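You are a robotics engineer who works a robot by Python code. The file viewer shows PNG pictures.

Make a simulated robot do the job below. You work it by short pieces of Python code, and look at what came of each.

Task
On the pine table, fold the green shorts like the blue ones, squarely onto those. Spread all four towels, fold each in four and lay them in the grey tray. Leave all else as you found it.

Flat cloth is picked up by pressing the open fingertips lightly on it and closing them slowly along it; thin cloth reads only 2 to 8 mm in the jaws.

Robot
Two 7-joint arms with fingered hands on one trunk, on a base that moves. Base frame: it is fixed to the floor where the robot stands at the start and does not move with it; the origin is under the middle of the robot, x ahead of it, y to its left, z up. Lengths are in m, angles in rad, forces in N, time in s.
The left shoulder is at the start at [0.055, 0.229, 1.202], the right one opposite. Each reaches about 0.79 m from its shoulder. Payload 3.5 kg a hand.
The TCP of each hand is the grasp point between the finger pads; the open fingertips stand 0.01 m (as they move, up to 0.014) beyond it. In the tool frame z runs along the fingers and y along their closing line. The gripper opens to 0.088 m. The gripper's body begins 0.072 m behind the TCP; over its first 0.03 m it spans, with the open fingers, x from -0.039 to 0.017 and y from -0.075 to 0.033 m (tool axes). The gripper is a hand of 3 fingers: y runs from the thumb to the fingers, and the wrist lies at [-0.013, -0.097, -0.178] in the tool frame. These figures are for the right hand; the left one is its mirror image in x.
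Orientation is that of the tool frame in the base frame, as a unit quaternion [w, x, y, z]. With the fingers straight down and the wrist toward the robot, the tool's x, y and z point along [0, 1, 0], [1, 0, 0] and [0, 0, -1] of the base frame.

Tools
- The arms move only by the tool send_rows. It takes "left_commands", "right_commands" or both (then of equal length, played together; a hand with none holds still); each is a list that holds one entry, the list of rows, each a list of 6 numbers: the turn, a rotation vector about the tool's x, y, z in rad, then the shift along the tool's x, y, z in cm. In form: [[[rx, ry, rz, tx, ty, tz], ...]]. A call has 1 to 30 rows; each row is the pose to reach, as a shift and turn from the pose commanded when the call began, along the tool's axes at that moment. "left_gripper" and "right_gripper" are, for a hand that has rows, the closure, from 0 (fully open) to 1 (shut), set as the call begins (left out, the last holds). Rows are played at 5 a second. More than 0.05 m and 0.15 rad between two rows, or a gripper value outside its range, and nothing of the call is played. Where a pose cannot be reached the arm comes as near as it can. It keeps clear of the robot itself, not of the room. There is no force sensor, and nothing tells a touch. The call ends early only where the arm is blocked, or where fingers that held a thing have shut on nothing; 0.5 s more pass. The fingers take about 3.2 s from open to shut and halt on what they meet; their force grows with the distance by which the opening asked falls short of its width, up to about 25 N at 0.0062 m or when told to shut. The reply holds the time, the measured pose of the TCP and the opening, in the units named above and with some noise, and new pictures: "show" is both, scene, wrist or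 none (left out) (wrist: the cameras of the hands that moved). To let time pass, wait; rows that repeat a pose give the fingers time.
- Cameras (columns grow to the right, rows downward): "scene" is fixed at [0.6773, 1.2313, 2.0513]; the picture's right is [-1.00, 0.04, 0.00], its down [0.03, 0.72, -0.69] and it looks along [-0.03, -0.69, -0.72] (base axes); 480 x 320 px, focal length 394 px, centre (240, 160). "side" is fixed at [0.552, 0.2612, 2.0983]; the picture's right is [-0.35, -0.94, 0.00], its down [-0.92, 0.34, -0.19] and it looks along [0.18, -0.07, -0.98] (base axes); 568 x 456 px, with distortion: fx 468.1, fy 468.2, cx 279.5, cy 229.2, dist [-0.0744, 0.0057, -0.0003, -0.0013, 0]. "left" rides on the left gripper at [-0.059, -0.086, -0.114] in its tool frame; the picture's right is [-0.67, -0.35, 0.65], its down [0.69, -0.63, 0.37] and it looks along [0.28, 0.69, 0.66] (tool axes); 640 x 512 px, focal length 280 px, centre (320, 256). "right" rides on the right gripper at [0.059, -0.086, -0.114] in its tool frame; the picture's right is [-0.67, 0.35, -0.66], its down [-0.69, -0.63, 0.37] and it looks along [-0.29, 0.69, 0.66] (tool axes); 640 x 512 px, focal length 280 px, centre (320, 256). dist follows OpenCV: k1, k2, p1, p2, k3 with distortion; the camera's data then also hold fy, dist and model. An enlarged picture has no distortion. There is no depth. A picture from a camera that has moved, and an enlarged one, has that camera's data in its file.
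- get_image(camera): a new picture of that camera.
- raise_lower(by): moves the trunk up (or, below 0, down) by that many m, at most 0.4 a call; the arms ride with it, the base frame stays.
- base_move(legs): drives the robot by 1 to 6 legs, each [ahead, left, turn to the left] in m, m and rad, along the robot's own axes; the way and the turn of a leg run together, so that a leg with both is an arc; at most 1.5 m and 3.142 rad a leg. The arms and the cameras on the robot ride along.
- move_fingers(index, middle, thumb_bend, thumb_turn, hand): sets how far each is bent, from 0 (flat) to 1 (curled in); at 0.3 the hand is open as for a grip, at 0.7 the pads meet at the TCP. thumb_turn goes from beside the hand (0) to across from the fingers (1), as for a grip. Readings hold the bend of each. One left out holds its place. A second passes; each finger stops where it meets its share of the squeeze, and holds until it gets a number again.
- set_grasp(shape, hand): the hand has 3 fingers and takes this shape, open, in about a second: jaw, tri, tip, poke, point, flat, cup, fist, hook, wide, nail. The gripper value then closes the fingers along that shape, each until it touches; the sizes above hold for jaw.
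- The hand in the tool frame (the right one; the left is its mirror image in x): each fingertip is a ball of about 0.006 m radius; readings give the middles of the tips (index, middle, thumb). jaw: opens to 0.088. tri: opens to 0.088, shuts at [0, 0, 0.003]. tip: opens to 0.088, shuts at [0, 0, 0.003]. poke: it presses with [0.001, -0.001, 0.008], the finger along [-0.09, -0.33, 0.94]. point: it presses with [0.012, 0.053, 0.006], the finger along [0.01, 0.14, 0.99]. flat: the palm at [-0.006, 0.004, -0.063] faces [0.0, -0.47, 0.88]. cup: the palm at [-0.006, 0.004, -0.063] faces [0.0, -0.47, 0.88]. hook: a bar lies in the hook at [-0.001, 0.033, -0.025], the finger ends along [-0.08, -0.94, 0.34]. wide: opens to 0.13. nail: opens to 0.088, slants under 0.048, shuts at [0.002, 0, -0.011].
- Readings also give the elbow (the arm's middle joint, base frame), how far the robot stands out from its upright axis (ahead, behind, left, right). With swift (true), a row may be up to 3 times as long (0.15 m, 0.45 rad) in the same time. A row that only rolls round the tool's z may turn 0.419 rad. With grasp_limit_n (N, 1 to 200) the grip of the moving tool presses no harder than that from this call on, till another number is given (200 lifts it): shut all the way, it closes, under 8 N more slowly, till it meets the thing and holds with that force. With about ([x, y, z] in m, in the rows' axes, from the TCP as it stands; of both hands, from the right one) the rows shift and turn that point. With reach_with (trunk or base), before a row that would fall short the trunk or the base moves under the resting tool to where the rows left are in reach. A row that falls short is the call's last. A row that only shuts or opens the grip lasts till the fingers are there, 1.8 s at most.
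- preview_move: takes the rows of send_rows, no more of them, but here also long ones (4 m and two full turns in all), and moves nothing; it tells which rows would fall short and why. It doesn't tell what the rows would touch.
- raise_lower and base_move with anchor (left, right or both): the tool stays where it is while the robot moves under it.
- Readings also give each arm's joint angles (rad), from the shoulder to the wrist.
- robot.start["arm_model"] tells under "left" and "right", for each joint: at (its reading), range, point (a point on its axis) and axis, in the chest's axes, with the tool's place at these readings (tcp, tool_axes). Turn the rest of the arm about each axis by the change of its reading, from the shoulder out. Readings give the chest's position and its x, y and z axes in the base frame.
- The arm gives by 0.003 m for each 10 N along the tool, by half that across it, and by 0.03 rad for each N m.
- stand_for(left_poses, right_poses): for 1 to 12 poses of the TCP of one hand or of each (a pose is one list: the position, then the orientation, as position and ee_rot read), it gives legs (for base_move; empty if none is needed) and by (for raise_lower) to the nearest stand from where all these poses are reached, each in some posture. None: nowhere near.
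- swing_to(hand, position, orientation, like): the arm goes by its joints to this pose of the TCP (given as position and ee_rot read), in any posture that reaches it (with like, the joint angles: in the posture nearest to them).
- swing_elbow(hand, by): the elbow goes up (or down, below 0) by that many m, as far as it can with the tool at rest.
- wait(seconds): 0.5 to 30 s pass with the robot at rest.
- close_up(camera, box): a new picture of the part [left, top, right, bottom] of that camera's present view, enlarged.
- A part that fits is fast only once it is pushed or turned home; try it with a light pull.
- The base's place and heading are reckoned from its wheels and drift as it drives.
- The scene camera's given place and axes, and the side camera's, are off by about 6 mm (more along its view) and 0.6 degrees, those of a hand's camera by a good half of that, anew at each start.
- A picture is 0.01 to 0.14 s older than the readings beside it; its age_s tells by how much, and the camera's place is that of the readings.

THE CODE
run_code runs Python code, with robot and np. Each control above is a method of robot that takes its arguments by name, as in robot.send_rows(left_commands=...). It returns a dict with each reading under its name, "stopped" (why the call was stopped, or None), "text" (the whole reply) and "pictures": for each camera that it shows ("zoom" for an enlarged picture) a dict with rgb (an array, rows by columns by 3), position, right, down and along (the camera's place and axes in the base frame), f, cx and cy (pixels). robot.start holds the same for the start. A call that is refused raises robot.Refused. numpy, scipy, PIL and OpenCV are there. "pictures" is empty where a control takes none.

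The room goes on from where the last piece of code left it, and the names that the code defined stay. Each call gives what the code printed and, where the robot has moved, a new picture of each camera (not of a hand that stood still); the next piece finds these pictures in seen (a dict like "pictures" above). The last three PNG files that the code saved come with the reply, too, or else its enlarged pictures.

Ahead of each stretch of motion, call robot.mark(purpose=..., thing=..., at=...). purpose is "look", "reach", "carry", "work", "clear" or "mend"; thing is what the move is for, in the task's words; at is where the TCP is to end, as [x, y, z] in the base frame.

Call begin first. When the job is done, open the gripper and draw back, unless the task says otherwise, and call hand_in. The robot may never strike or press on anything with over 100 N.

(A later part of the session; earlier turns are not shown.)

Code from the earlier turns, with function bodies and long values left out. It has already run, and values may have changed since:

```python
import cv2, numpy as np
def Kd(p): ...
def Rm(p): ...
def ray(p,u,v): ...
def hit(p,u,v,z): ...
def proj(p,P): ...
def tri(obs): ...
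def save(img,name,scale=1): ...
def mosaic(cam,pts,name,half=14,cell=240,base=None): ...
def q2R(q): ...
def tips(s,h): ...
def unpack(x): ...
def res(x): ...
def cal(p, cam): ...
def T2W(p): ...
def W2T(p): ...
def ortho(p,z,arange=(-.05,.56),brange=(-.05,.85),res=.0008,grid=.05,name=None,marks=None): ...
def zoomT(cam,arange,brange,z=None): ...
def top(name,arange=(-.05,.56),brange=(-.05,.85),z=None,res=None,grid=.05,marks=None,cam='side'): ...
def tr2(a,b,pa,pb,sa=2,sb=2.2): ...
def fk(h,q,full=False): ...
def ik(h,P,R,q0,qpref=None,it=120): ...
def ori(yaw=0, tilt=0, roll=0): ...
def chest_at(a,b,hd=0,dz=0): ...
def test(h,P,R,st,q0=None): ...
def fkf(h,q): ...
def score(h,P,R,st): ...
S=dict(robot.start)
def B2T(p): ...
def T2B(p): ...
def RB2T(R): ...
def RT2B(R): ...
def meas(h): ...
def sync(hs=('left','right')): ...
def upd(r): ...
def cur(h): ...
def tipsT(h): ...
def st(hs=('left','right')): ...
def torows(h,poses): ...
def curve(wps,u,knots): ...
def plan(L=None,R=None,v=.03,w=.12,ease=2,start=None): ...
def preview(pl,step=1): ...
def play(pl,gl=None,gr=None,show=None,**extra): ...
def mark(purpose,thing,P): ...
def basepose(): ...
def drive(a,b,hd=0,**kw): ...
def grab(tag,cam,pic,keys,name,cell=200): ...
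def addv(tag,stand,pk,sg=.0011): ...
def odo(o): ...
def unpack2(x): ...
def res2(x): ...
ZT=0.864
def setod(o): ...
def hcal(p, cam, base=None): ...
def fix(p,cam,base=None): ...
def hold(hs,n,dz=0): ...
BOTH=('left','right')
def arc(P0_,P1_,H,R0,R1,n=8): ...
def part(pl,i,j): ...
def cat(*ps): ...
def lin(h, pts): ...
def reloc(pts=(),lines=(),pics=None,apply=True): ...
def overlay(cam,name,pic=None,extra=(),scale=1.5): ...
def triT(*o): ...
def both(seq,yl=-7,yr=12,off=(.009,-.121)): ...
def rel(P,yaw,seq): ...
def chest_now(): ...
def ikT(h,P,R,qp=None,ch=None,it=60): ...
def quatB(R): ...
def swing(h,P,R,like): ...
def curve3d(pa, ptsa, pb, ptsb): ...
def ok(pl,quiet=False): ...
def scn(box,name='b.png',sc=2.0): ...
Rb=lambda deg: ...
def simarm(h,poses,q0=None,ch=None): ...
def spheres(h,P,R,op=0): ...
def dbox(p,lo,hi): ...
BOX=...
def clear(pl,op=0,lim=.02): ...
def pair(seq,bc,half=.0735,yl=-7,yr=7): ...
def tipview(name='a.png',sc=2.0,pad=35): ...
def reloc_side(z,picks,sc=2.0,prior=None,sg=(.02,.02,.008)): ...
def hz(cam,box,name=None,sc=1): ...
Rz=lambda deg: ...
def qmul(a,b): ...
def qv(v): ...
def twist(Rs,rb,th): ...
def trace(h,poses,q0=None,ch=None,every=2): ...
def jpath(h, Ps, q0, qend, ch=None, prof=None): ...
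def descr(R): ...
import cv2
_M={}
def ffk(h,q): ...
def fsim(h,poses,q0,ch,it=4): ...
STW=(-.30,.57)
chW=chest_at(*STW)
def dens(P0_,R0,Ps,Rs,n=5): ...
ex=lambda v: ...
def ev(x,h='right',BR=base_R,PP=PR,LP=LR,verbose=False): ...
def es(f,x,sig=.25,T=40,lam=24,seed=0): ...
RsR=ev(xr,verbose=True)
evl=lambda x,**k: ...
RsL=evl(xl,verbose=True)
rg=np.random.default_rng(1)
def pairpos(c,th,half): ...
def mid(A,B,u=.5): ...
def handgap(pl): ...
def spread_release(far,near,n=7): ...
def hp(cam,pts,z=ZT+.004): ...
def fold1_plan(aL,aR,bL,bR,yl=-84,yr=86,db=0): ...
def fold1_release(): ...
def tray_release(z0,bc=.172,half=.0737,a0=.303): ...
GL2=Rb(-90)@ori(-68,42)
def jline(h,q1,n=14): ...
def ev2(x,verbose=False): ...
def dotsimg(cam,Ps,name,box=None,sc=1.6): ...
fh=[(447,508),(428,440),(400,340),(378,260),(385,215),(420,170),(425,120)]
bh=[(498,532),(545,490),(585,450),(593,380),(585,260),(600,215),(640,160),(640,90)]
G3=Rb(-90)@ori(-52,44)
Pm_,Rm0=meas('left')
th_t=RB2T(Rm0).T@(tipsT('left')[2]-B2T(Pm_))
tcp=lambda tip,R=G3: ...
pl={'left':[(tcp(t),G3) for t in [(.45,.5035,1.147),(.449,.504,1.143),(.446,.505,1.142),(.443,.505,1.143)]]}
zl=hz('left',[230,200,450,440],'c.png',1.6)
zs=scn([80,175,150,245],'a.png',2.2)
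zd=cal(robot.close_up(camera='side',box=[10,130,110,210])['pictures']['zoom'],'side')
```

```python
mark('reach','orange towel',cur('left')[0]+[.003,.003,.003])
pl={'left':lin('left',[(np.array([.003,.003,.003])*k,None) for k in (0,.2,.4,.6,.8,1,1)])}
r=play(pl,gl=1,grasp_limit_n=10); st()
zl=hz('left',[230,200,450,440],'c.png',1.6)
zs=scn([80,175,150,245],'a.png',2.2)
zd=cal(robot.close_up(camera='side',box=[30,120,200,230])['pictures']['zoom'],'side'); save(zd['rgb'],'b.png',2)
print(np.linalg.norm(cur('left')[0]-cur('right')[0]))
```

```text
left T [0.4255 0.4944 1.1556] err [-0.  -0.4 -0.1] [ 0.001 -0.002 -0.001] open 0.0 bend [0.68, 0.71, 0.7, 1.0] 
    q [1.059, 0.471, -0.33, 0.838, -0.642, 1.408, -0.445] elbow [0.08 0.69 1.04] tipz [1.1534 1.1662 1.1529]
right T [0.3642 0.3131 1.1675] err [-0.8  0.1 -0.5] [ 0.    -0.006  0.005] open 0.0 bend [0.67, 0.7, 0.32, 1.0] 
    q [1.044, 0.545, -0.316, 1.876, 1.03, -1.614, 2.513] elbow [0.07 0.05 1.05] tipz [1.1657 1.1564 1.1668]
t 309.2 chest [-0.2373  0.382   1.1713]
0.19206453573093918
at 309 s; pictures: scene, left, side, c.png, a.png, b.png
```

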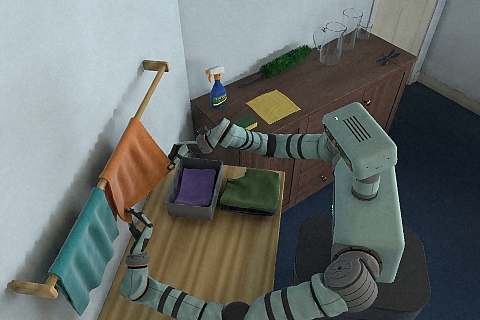

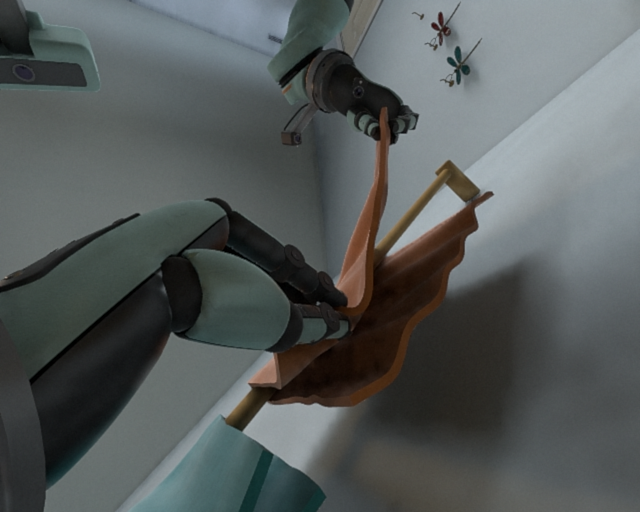

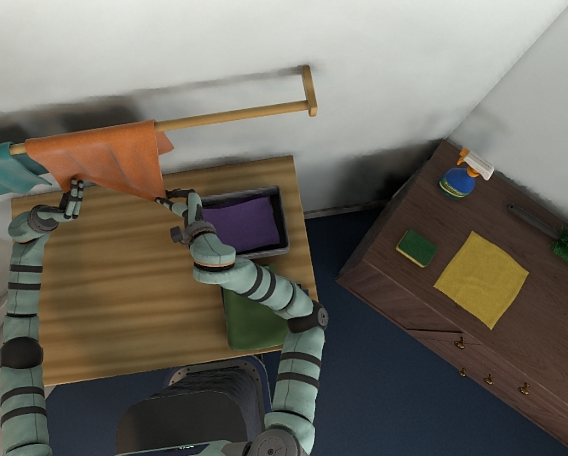

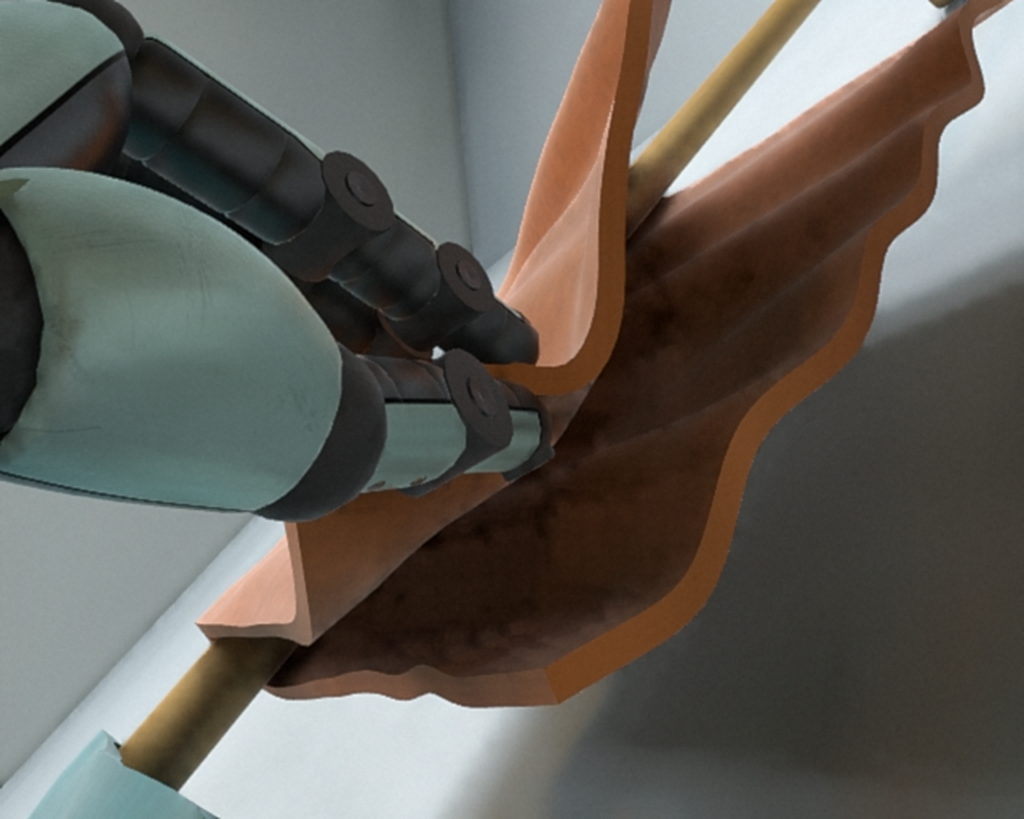

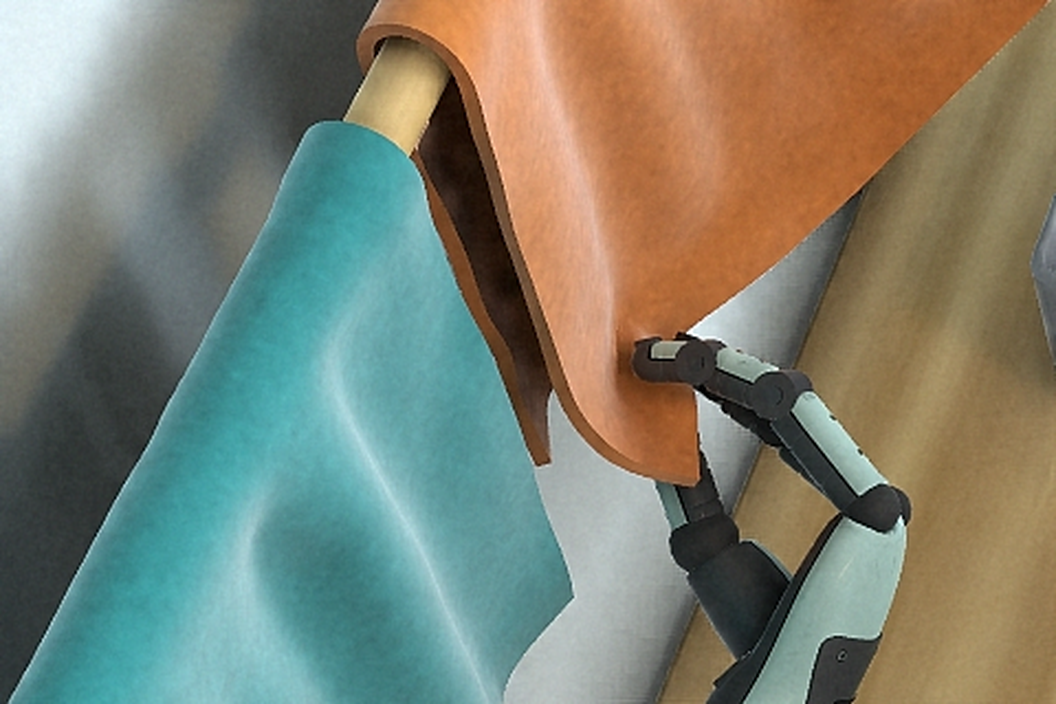

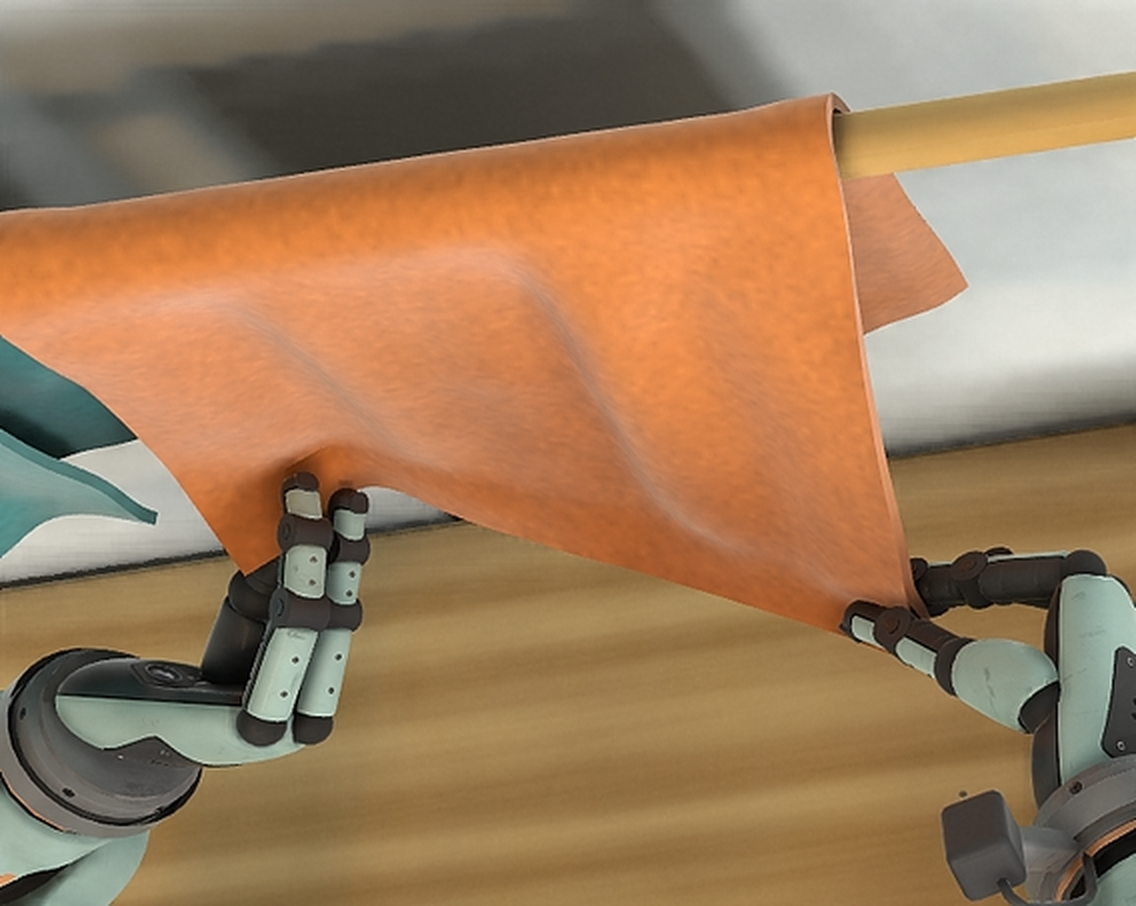

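```python
mir=lambda R: np.diag([1,-1,1.])@R@np.diag([-1,1,1.])
b0=basepose(); dB=np.array([STW[0]-b0[0],STW[1]-b0[1],0]); chN=chest_now()
PL2=[(.335,.503,1.195),(.24,.502,1.285),(.155,.50,1.375)]; PR2=[(.315,.312,1.20),(.24,.310,1.285),(.155,.308,1.375)]
LL2=[(.092,.735,1.33),(.097,.775,1.25),(.097,.56,1.045),(.097,.382,.889)]
LR2=[(.235,.62,1.33),(.289,.775,1.25),(.289,.56,1.045),(.289,.382,.889)]
BL2=[mir(R) for R in RsR[:6]]+[ori(-10,19)]; BR2=[mir(R) for R in RsL[:6]]+[ori(0,-22)]
def evg(x,h,BR,PP,LP,verbose=False):
    Rs=[ex(x[3*i:3*i+3])@BR[i] for i in range(len(BR)-1)]+[BR[-1]]
    P0_,R0=cur(h); a=dens(P0_,R0,PP,Rs[:3]); Q,E,EL=fsim(h,a,S[h+'_joint angles'],chN)
    b=dens(np.array(PP[-1])+dB,Rs[2],LP,Rs[3:]); Q2,E2,EL2=fsim(h,b,Q[-1],chW)
    QQ=np.vstack([Q,Q2]); lo,hi=_M[h][7].T; mg=np.minimum(QQ-lo,hi-QQ); mg[:,3]+=.15
    rot=sum(np.linalg.norm(cv2.Rodrigues(B@A.T)[0])**2 for A,B in zip([R0]+Rs,Rs)); dq=(np.diff(QQ,axis=0)**2).sum()
    c=30*(np.maximum(0,.35-mg.min(0))**2).sum()+300*max(E.max(),E2.max())+.5*rot+.5*dq+100*max(0,1.0-EL[:,2].min())**2+.1*(x**2).sum()
    if verbose:
        for i in range(4,len(QQ),5): print(np.round((a+b)[i][0],3),np.round(QQ[i],2),np.round(np.vstack([EL,EL2])[i],2),descr((a+b)[i][1]))
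        print('cost',c,'margin',np.round(mg.min(0),2),'err',E.max(),E2.max(),EL[:,2].min()); return Rs
    return c
fL=lambda x,**k: evg(x,'left',BL2,PL2,LL2,**k); fR=lambda x,**k: evg(x,'right',BR2,PR2,LR2,**k)
fL(np.zeros(18),verbose=True); _,x=es(fL,np.zeros(18),sig=.15,T=30); RsL2=fL(x,verbose=True)
RsR2=fR(np.zeros(18),verbose=True)
pl=plan(L=list(zip(PL2,RsL2[:3])),R=list(zip(PR2,RsR2[:3])),v=.025,w=.11)
print(len(pl['left']),np.round([np.linalg.norm(a[0]-b[0]) for a,b in zip(pl['left'],pl['right'])],3))
for k in range(5):
    D=ex(rg.normal(0,.025,3)); Q,E,EL=fsim('left',[(p,D@r) for p,r in pl['left']],S['left_joint angles'],chN); print(np.round(Q[-1],2),round(E.max(),4),EL[:,2].min())
clear(pl); print(handgap(pl),ok(pl))
```

```text
[0.335 0.503 1.195] [ 0.7   0.76 -0.34  1.93 -0.33  0.02  0.44] [-0.01  0.8   1.  ] ('z', array([ 0.95, -0.3 ,  0.06]), 'y', array([-0.26, -0.66,  0.71]))
[0.24  0.502 1.285] [ 1.17  1.44 -0.58  2.32  0.62 -0.55  0.94] [-0.04  0.88  1.21] ('z', array([ 0.85, -0.35, -0.4 ]), 'y', array([ 0.1 , -0.63,  0.77]))
[0.155 0.5   1.375] [ 1.74  1.62 -0.67  2.31  1.54 -0.9   0.96] [-0.08  0.88  1.3 ] ('z', array([ 0.71, -0.35, -0.61]), 'y', array([ 0.36, -0.57,  0.74]))
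[0.092 0.735 1.33 ] [ 1.93  1.62 -0.8   2.3   1.91 -1.4   1.14] [-0.14  1.06  1.31] ('z', array([ 0.55, -0.07, -0.83]), 'y', array([ 0.69, -0.52,  0.51]))
[0.097 0.775 1.25 ] [ 1.97  1.56 -1.    2.24  2.18 -1.74  1.31] [-0.12  1.05  1.32] ('z', array([ 0.19,  0.13, -0.97]), 'y', array([ 0.91, -0.39,  0.13]))
[0.097 0.56  1.045] [ 1.87  0.71 -1.38  2.14  1.72 -1.74  2.01] [0.05 0.87 1.27] ('z', array([-0.01,  0.12, -0.99]), 'y', array([ 0.93, -0.37, -0.05]))
[0.097 0.382 0.889] [ 1.7  -0.06 -1.71  1.57  1.12 -1.86  2.65] [0.03 0.67 1.14] ('z', array([ 0.32, -0.06, -0.95]), 'y', array([ 0.93, -0.16,  0.33]))
cost 1.8861689912352066 margin [1.   0.34 0.86 0.31 0.68 1.   0.35] err 8.465796506279937e-05 7.655957250193622e-05 0.9874425082899971
[0.335 0.503 1.195] [ 0.71  0.79 -0.34  1.89 -0.31  0.12  0.51] [-0.01  0.8   1.01] ('z', array([ 0.92, -0.39,  0.02]), 'y', array([-0.28, -0.6 ,  0.75]))
[0.24  0.502 1.285] [ 1.18  1.45 -0.59  2.32  0.59 -0.56  1.05] [-0.04  0.88  1.21] ('z', array([ 0.83, -0.37, -0.41]), 'y', array([ 0.13, -0.59,  0.8 ]))
[0.155 0.5   1.375] [ 1.79  1.61 -0.71  2.31  1.57 -0.96  1.03] [-0.07  0.87  1.3 ] ('z', array([ 0.7 , -0.33, -0.63]), 'y', array([ 0.4 , -0.55,  0.73]))
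[0.092 0.735 1.33 ] [ 1.94  1.63 -0.81  2.29  1.93 -1.36  1.17] [-0.14  1.06  1.31] ('z', array([ 0.53, -0.12, -0.84]), 'y', array([ 0.71, -0.48,  0.51]))
[0.097 0.775 1.25 ] [ 2.    1.56 -1.03  2.26  2.16 -1.77  1.4 ] [-0.12  1.05  1.32] ('z', array([ 0.2 ,  0.13, -0.97]), 'y', array([ 0.93, -0.32,  0.15]))
[0.097 0.56  1.045] [ 1.88  0.71 -1.41  2.2   1.65 -1.78  2.19] [0.05 0.87 1.27] ('z', array([ 0.05,  0.07, -1.  ]), 'y', array([ 0.96, -0.29,  0.03]))
[0.097 0.382 0.889] [ 1.7  -0.06 -1.71  1.57  1.13 -1.86  2.65] [0.03 0.67 1.15] ('z', array([ 0.32, -0.06, -0.95]), 'y', array([ 0.93, -0.16,  0.33]))
cost 1.8305541201432676 margin [0.97 0.34 0.85 0.3  0.7  0.99 0.35] err 8.232388331370147e-05 7.343667246524322e-05 0.9929079733207343
[0.315 0.312 1.2  ] [ 1.04  0.65 -0.26  1.99  1.23 -1.58  2.31] [0.07 0.02 1.06] ('z', array([ 0.29,  0.88, -0.37]), 'y', array([ 0.93, -0.36, -0.12]))
[0.24  0.31  1.285] [ 1.18  0.78 -0.17  2.14  1.51 -1.66  2.25] [ 0.07 -0.01  1.11] ('z', array([ 0.2 ,  0.89, -0.42]), 'y', array([ 0.98, -0.19,  0.08]))
[0.155 0.308 1.375] [ 1.43  0.93 -0.11  2.22  1.75 -1.76  2.28] [ 0.07 -0.02  1.2 ] ('z', array([ 0.22,  0.86, -0.46]), 'y', array([ 0.95, -0.08,  0.29]))
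[0.235 0.62  1.33 ] [ 1.54  0.52 -0.4   1.72  1.33 -1.62  1.91] [0.07 0.29 1.18] ('z', array([ 0.2 ,  0.78, -0.59]), 'y', array([ 0.96, -0.03,  0.29]))
[0.289 0.775 1.25 ] [ 1.71  0.14 -0.64  1.17  0.99 -1.32  1.69] [0.06 0.42 1.19] ('z', array([ 0.21,  0.67, -0.71]), 'y', array([0.95, 0.03, 0.31]))
[0.289 0.56  1.045] [ 1.2   0.58 -0.7   1.67  1.19 -1.52  1.47] [0.04 0.25 1.08] ('z', array([ 0.1 ,  0.35, -0.93]), 'y', array([0.98, 0.14, 0.15]))
[0.289 0.382 0.889] [ 1.14  0.68 -0.81  1.25  1.53 -1.76  1.2 ] [0.02 0.22 1.07] ('z', array([-0.37,  0.  , -0.93]), 'y', array([ 0.93,  0.  , -0.37]))
cost 0.8310234265523189 margin [1.26 0.54 1.75 0.45 1.11 1.1  0.53] err 0.00018826476871454934 6.149536774876336e-05 1.0476836925253594
18 [0.192 0.192 0.192 0.192 0.192 0.192 0.192 0.192 0.192 0.192 0.192 0.192
 0.192 0.192 0.192 0.192 0.192 0.192]
[ 1.59  1.57 -0.51  2.35  1.44 -0.96  1.11] 0.0001 0.9778536241097358
[ 1.76  1.59 -0.66  2.31  1.56 -0.99  1.05] 0.0001 0.9895405850609785
[ 1.88  1.63 -0.81  2.31  1.57 -0.93  0.96] 0.0001 0.9989505048258337
[ 1.89  1.6  -0.79  2.29  1.63 -1.01  1.  ] 0.0001 0.9990134984289569
[ 1.7   1.59 -0.61  2.33  1.5  -0.97  1.06] 0.0002 0.986609247035867
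left {'orange': (-0.008, 0, 1), 'teal': (0.007, 0, 2)}
right {}
0.152 True
at 309 s; pictures: scene, side
```

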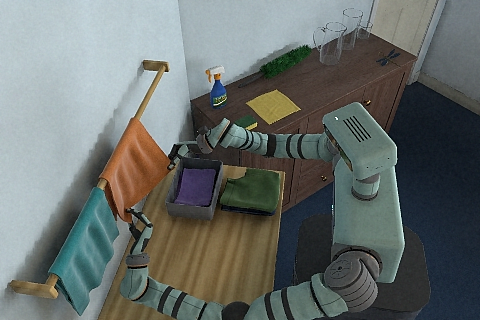

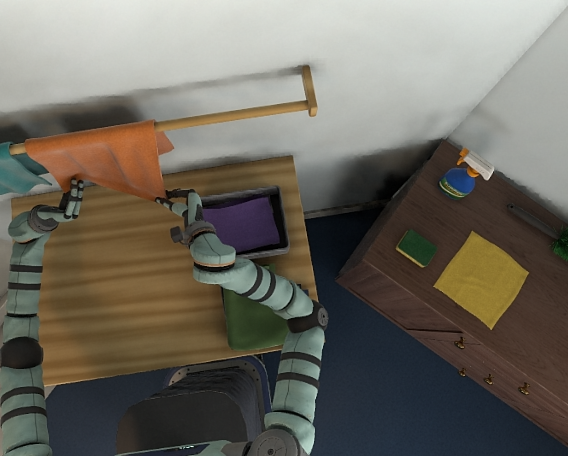

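```python
mark('carry','orange towel',(.155,.404,1.375))
r=play(pl,grasp_limit_n=10); st()
```

```text
left T [0.1555 0.4989 1.3744] err [ 0.5 -1.1 -0.6] [ 0.001 -0.002 -0.   ] open 0.0 bend [0.69, 0.71, 0.7, 1.0] 
    q [1.785, 1.585, -0.681, 2.306, 1.569, -0.991, 1.038] elbow [-0.07  0.87  1.3 ] tipz [1.3735 1.3743 1.3667]
right T [0.1533 0.3087 1.3737] err [-1.7  0.7 -1.3] [0.002 0.002 0.002] open 0.0 bend [0.68, 0.7, 0.32, 1.0] 
    q [1.438, 0.969, -0.127, 2.224, 1.754, -1.724, 2.286] elbow [ 0.06 -0.03  1.2 ] tipz [1.3732 1.3636 1.3695]
t 313.9 chest [-0.2387  0.3821  1.1706]
at 314 s; pictures: scene, right, left, side
```

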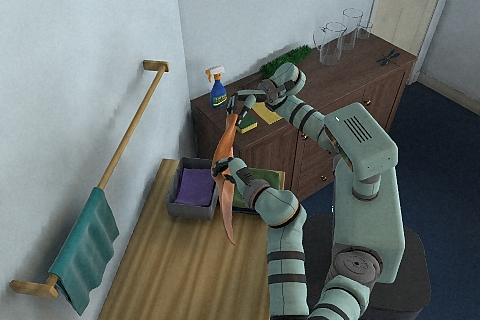

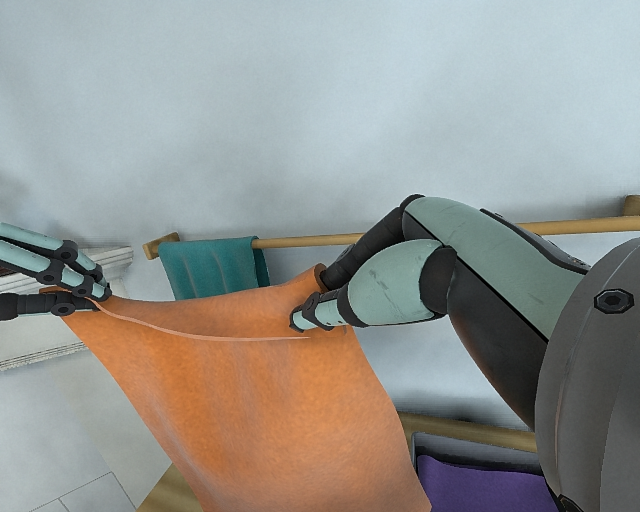

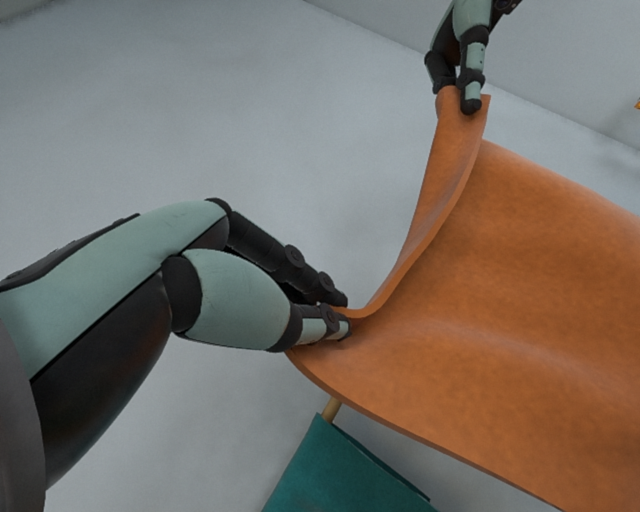

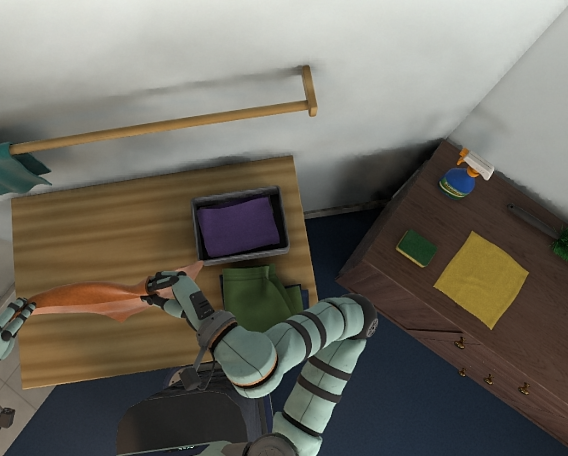

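```python
mark('carry','orange towel',(.105,.59,1.375))
drive(*STW); st()
z=tipview('a.png',pad=45)
def lay_plan(RsL_,RsR_,FL_,FR_,half,ac=.193,b1=.775,b2=.382):
    c0=(cur('left')[0]+cur('right')[0])/2
    seq=[((.137,c0[1]+.28*(b1-c0[1]),1.352),30),((.172,c0[1]+.66*(b1-c0[1]),1.312),62),((ac,b1,1.256),90),((ac,b1-.033,1.212),90),((ac,b2+.178,1.047),90),((ac,b2+.038,.922),90),((ac,b2,.889),90)]
    f=lambda h,Rs,F:[mid(cur(h)[1],Rs[3],.7),mid(Rs[3],Rs[4],.4),Rs[4],mid(Rs[4],Rs[5],.15),mid(Rs[5],F,.3),mid(Rs[5],F,.87),F]
    pp=[pairpos(c,th,half) for c,th in seq]
    return plan(L=[(p[0],r_) for p,r_ in zip(pp,f('left',RsL_,FL_))],R=[(p[1],r_) for p,r_ in zip(pp,f('right',RsR_,FR_))],v=.034,w=.11)
pl=lay_plan(RsL2,RsR2,ori(-10,19),ori(0,-22),.0965)
print(len(pl['left']),np.round([np.linalg.norm(a[0]-b[0]) for a,b in zip(pl['left'],pl['right'])],3))
BOX.pop('orange',None); simarm('left',pl['left']); simarm('right',pl['right']); clear(pl,lim=.04); print(handgap(pl),ok(pl))
```

```text
base [-0.2968  0.5672  0.0075]
left T [0.1027 0.6876 1.3748] err [0. 0. 0.] [0. 0. 0.] open 0.0 bend [0.69, 0.71, 0.7, 1.0] 
    q [1.785, 1.583, -0.681, 2.304, 1.569, -0.993, 1.037] elbow [-0.13  1.06  1.3 ] tipz [1.3739 1.3747 1.3671]
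right T [0.1022 0.4977 1.3735] err [0. 0. 0.] [0. 0. 0.] open 0.0 bend [0.68, 0.7, 0.32, 1.0] 
    q [1.436, 0.967, -0.127, 2.225, 1.747, -1.723, 2.283] elbow [0.01 0.16 1.2 ] tipz [1.3731 1.3634 1.3692]
t 316.4 chest [-0.2907  0.5673  1.1706]
29 [0.189 0.19  0.191 0.193 0.193 0.193 0.193 0.193 0.192 0.19  0.192 0.193
 0.193 0.193 0.193 0.193 0.193 0.193 0.193 0.193 0.193 0.193 0.193 0.193
 0.193 0.193 0.193 0.193 0.193]
left sim q [ 1.67 -0.05 -1.69  1.59  1.11 -1.89  2.64] elbow [0.04 0.67 1.14] min elbow z 1.14 limit margin 0.1 err 0.0
right sim q [ 1.13  0.68 -0.81  1.26  1.53 -1.77  1.22] elbow [0.03 0.21 1.07] min elbow z 1.07 limit margin 0.32 err 0.0
left {'table': (0.012, 28, 0)}
right {'table': (0.014, 28, 5)}
0.033 True
at 317 s; pictures: scene, right, left, side, a.png
```

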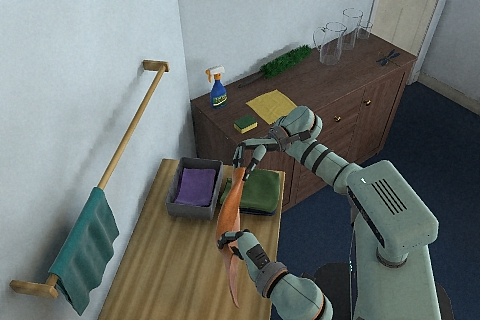

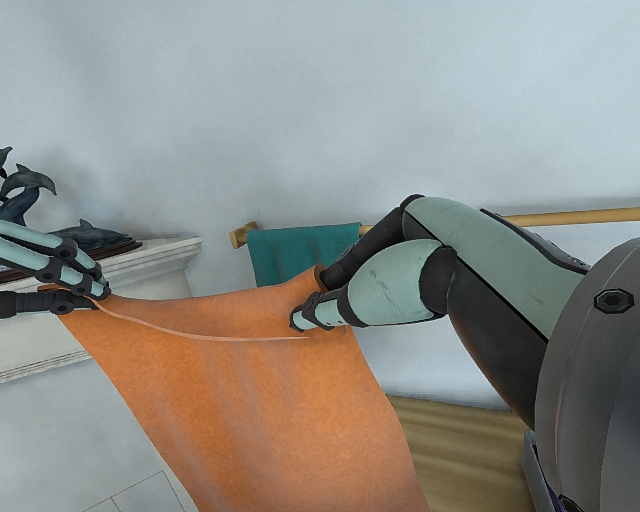

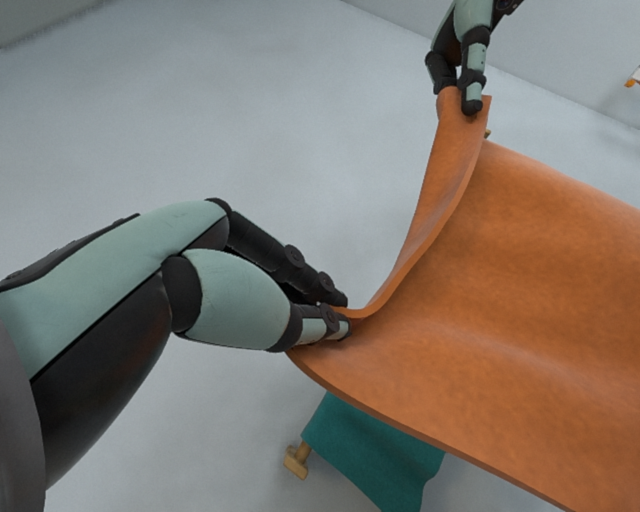

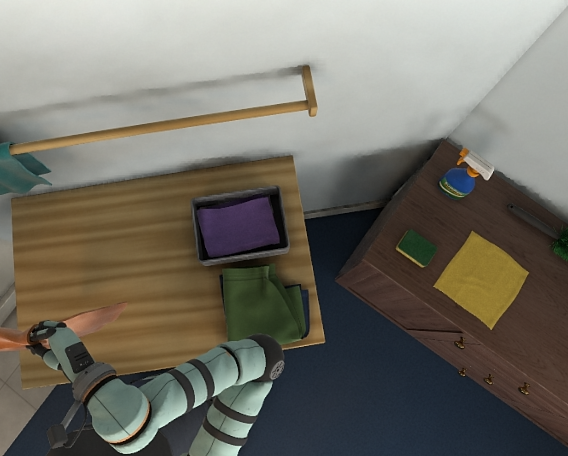

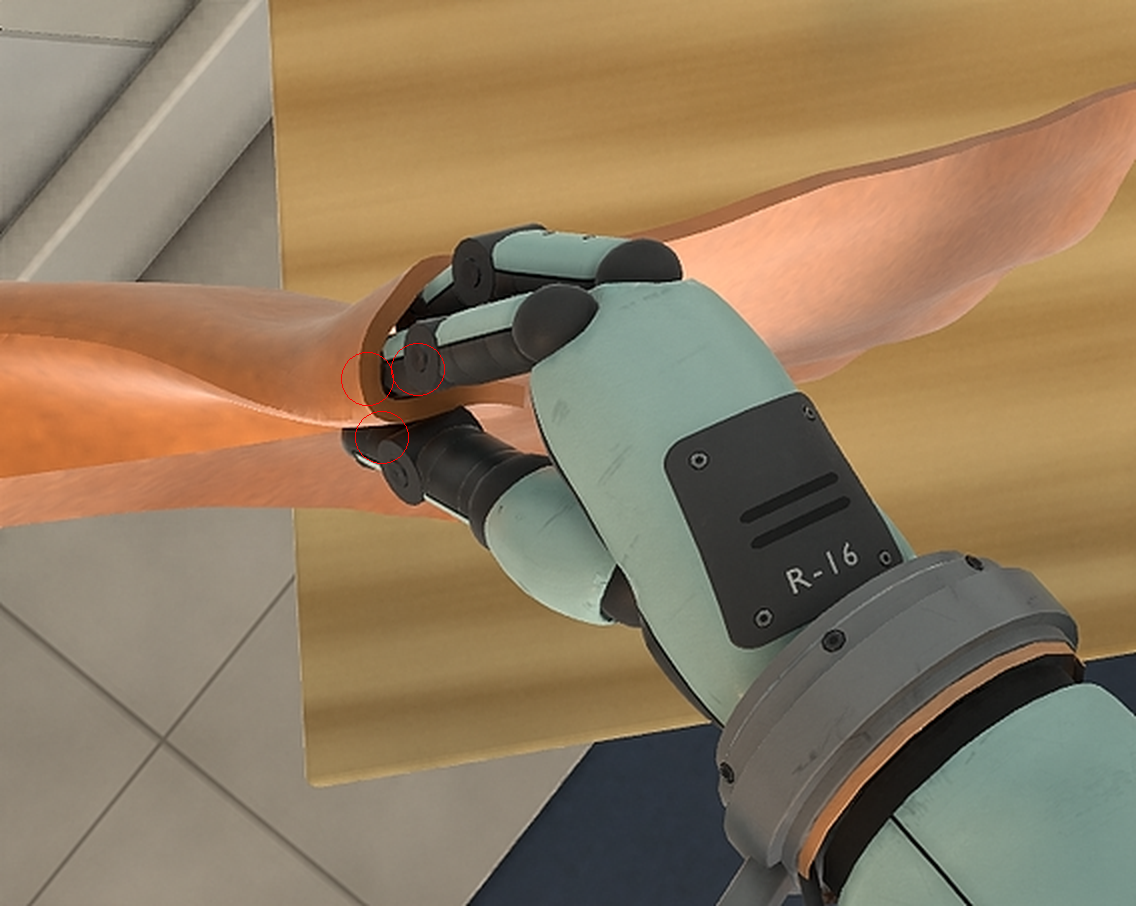

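```python
mark('work','orange towel (spread)',(.193,.382,.889))
r=play(pl); st()
top('a.png',(-.02,.42),(.28,.84)); scn([150,170,300,320],'b.png',2)
```

```text
left T [0.0968 0.3809 0.8887] err [ 0.3 -1.1 -0.3] [ 0.003 -0.     0.   ] open 0.0 bend [0.67, 0.71, 0.7, 1.0] 
    q [1.646, -0.047, -1.676, 1.606, 1.101, -1.925, 2.641] elbow [0.04 0.67 1.13] tipz [0.8867 0.8848 0.8835]
right T [0.2898 0.3814 0.8889] err [ 0.3 -0.6 -0.1] [ 0.005 -0.001 -0.001] open 0.0 bend [0.68, 0.71, 0.32, 1.0] 
    q [1.154, 0.712, -0.869, 1.288, 1.559, -1.735, 1.237] elbow [0.03 0.21 1.08] tipz [0.8837 0.8841 0.8876]
t 324.6 chest [-0.2893  0.5642  1.171 ]
at 325 s; pictures: scene, right, left, side, a.png, b.png
```

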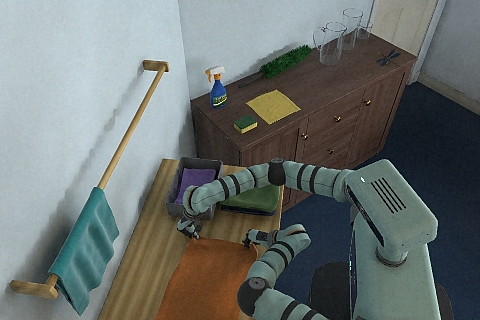

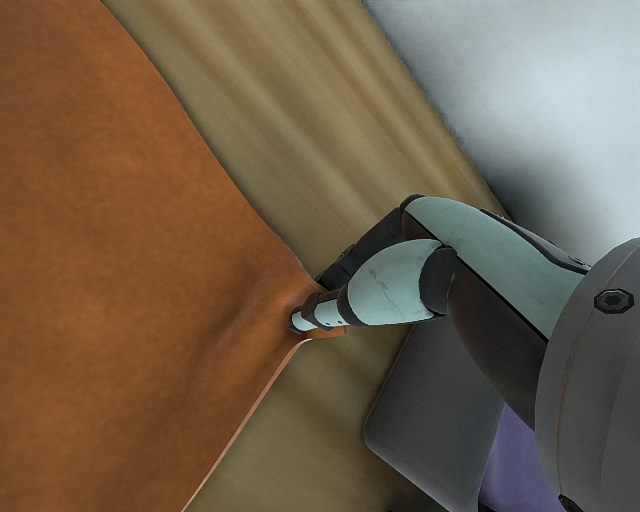

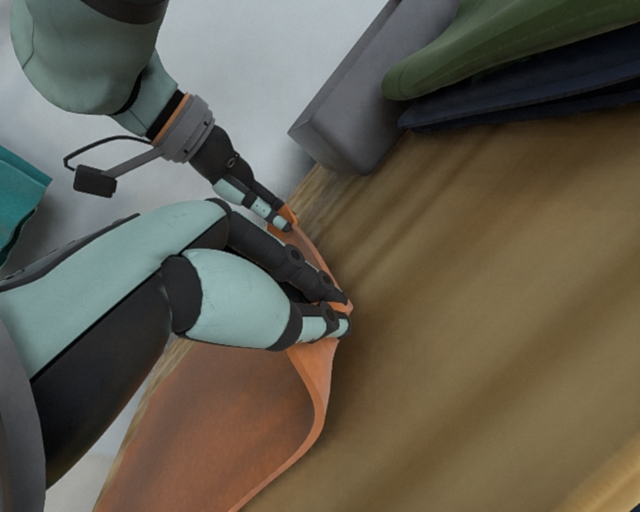

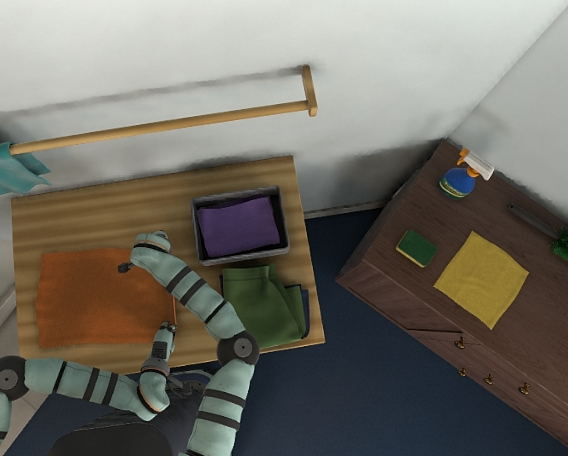

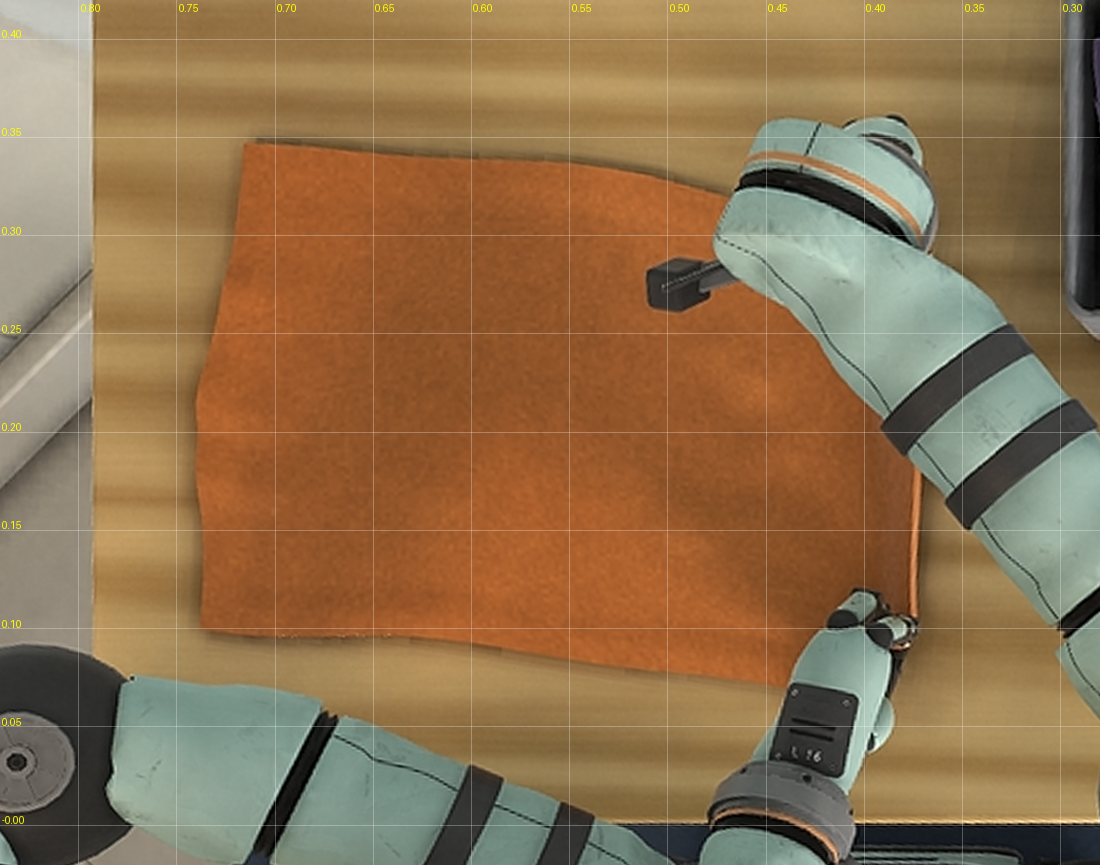

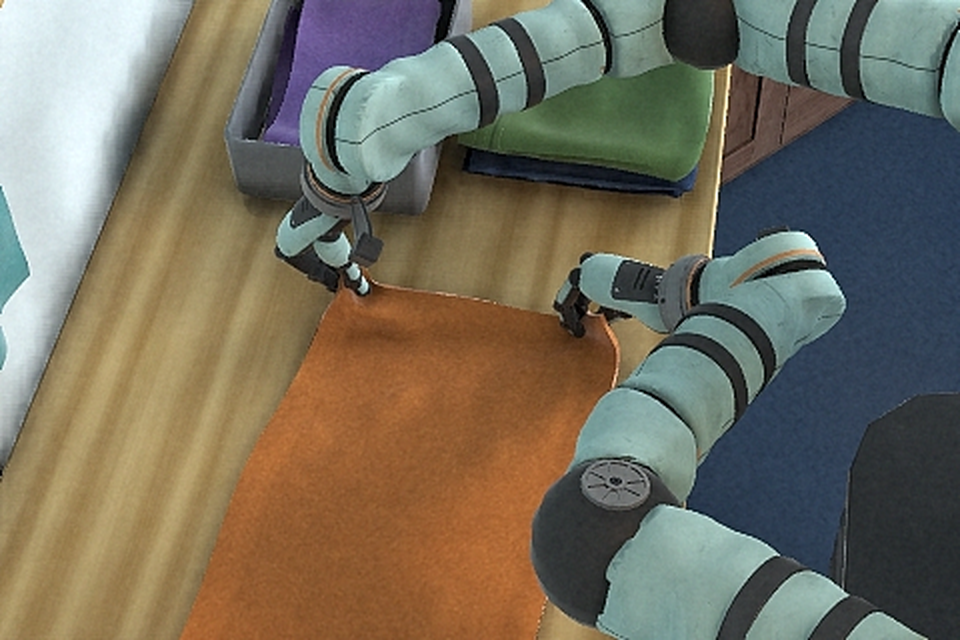

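```python
p1=spread_release('right','left'); s0={h:p1[h][-1] for h in BOTH}
p2=plan(R=[((.325,.40,.945),ori(15,-15)),((.318,.50,.955),ori(66,-3)),((.312,.543,.925),ori(80))],L=[((.066,.40,.945),ori(-28,13)),((.095,.51,.955),ori(-76,2)),((.112,.556,.925),ori(-88))],start=s0,ease=1,w=.13)
pl=cat(p1,p2)
simarm('right',pl['right']); simarm('left',pl['left']); print(len(pl['left']),handgap(pl)); clear(pl,op=.022,lim=.03)
assert ok(pl)
mark('reach','orange towel (first fold)',(.21,.55,.925))
r=play(pl,gl=.5,gr=.5); st()
top('a.png',(-.02,.42),(.28,.84)); zs=scn([140,220,290,320],'b.png',2)
```

```text
right sim q [ 1.26  0.35 -0.64  0.88  1.82 -1.53 -0.42] elbow [0.05 0.31 1.08] min elbow z 1.08 limit margin 0.75 err 0.0
left sim q [ 1.74  0.8  -1.76  1.89  1.93 -0.55 -0.13] elbow [0.05 0.9  1.23] min elbow z 1.13 limit margin 0.28 err 0.0
20 0.1
right {'table': (0.006, 1, 5)}
left {'table': (0.005, 0, 0)}
left T [0.1122 0.5547 0.9252] err [ 0.2 -1.3  0.2] [ 0.    -0.002 -0.   ] open 0.0442 bend [0.5, 0.5, 0.5, 1.0] 
    q [1.557, 0.806, -1.527, 1.901, 1.82, -0.763, 0.003] elbow [0.05 0.92 1.18] tipz [0.9234 0.9222 0.9219]
right T [0.3128 0.5425 0.9244] err [ 0.8 -0.5 -0.6] [-0.002 -0.004  0.001] open 0.0437 bend [0.5, 0.5, 0.51, 1.0] 
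    q [1.253, 0.356, -0.632, 0.906, 1.813, -1.539, -0.405] elbow [0.05 0.31 1.08] tipz [0.9214 0.9222 0.9222]
t 330.6 chest [-0.2889  0.5658  1.1713]
at 331 s; pictures: scene, right, left, side, a.png, b.png
```

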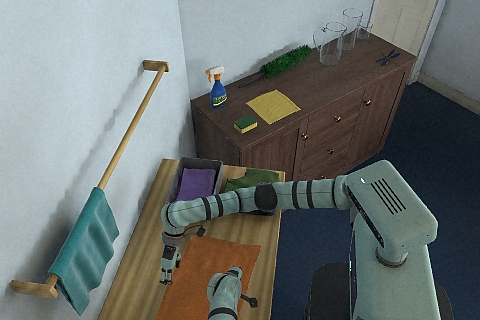

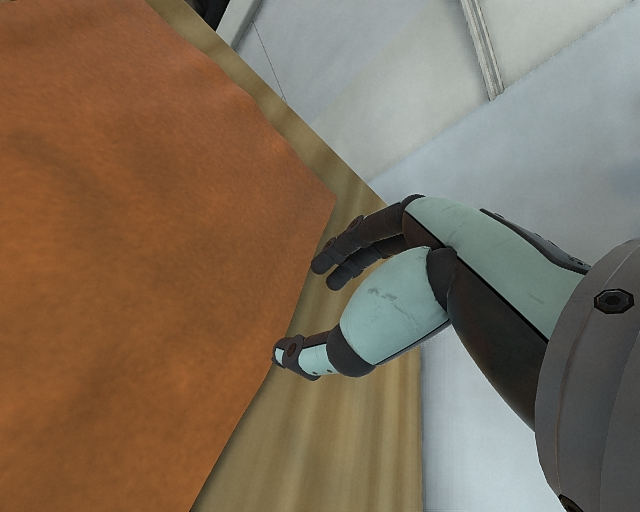

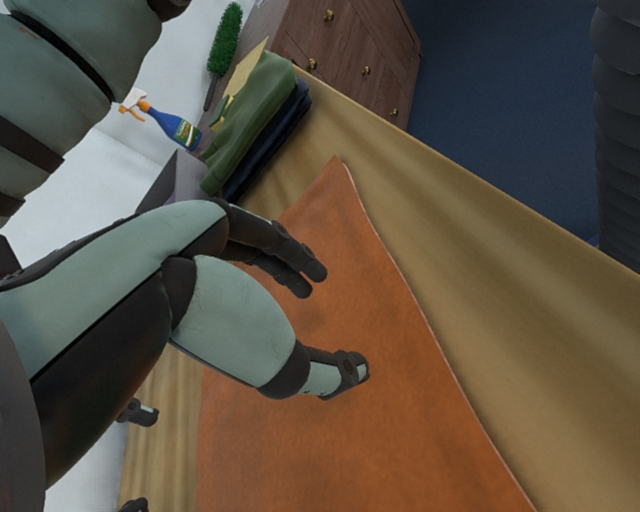

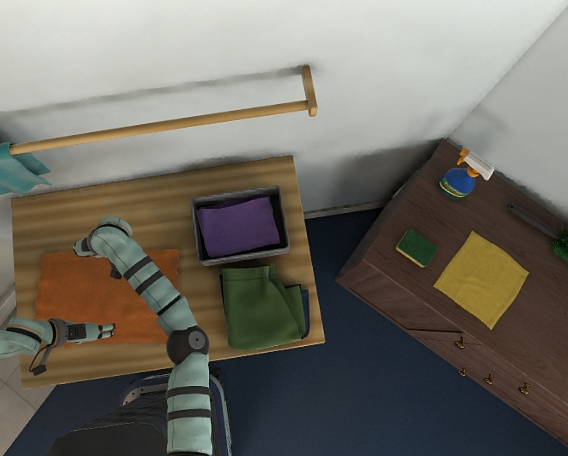

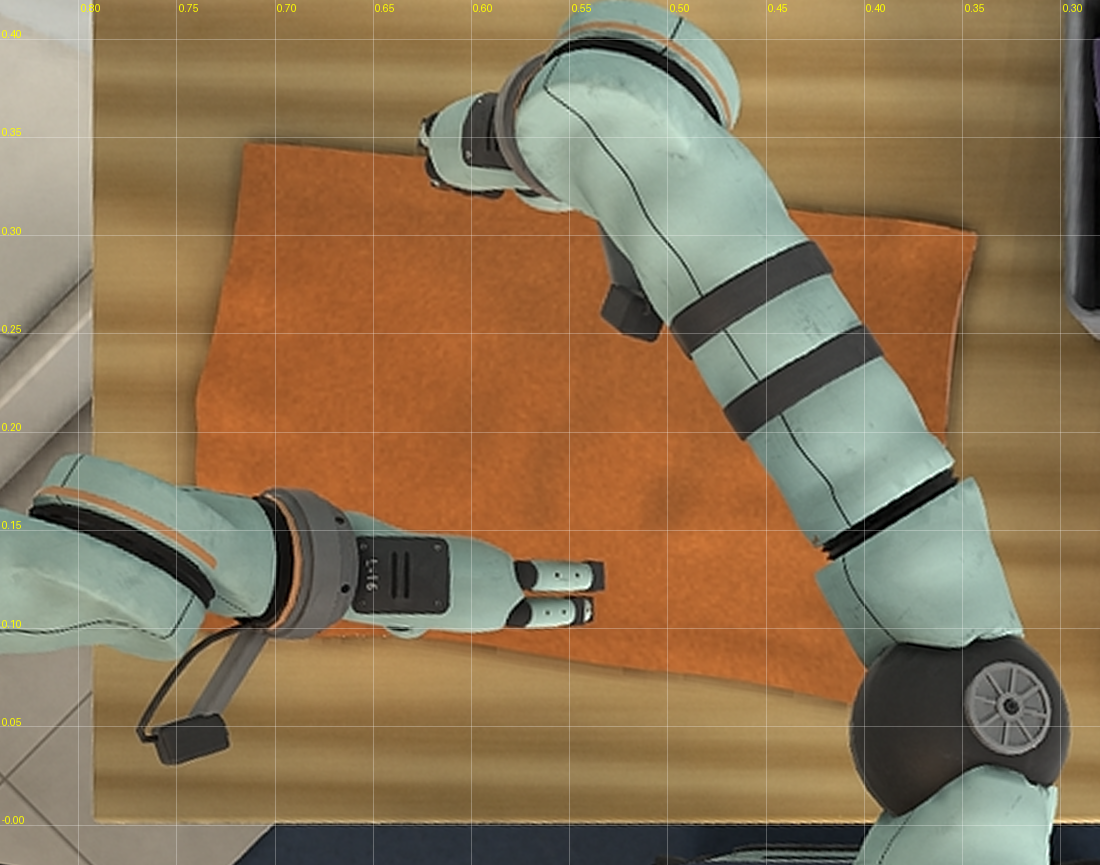

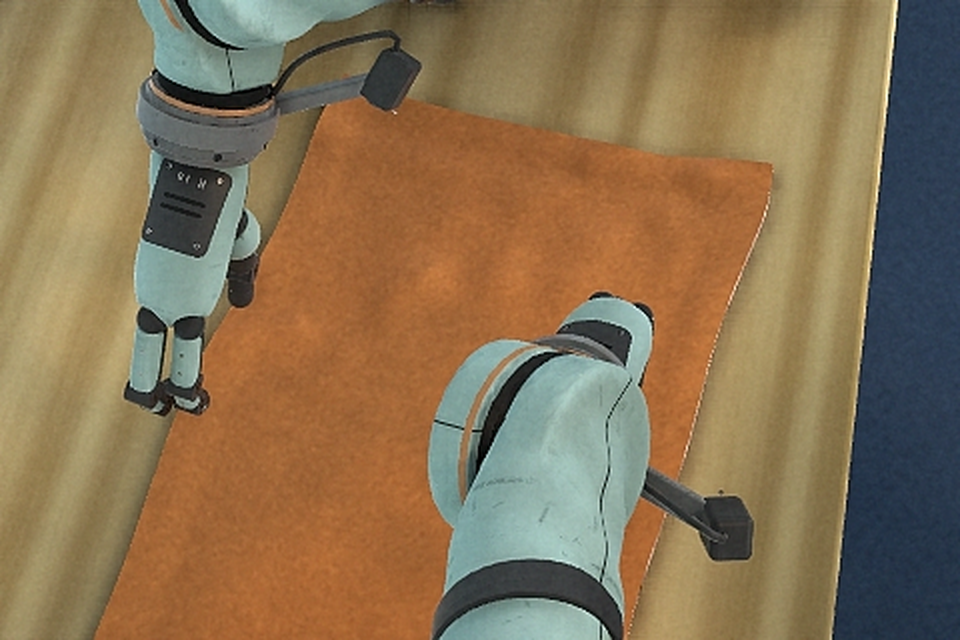

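```python
print('near right (scene)',np.round(W2T(hit(zs,772/2,165/2,ZT+.004)),4))
hp('left',[(336,155),(395,262),(450,375),(535,508),(197,500),(200,400)])
hp('right',[(335,199),(310,275),(275,365),(192,510),(250,93)])
z=tipview('a.png',pad=25)
```

```text
near right (scene) [0.0592 0.3627 0.868 ]
left (336, 155) [0.059 0.363 0.868]
left (395, 262) [0.0774 0.5149 0.868 ]
left (450, 375) [0.0902 0.5923 0.868 ]
left (535, 508) [0.0919 0.6475 0.868 ]
left (197, 500) [0.335  0.5688 0.868 ]
left (200, 400) [0.3265 0.4876 0.868 ]
right (335, 199) [0.3404 0.7119 0.868 ]
right (310, 275) [0.3393 0.6045 0.868 ]
right (275, 365) [0.3345 0.5245 0.868 ]
right (192, 510) [0.3167 0.4481 0.868 ]
right (250, 93) [0.2106 0.7455 0.868 ]
at 331 s; pictures: a.png
```

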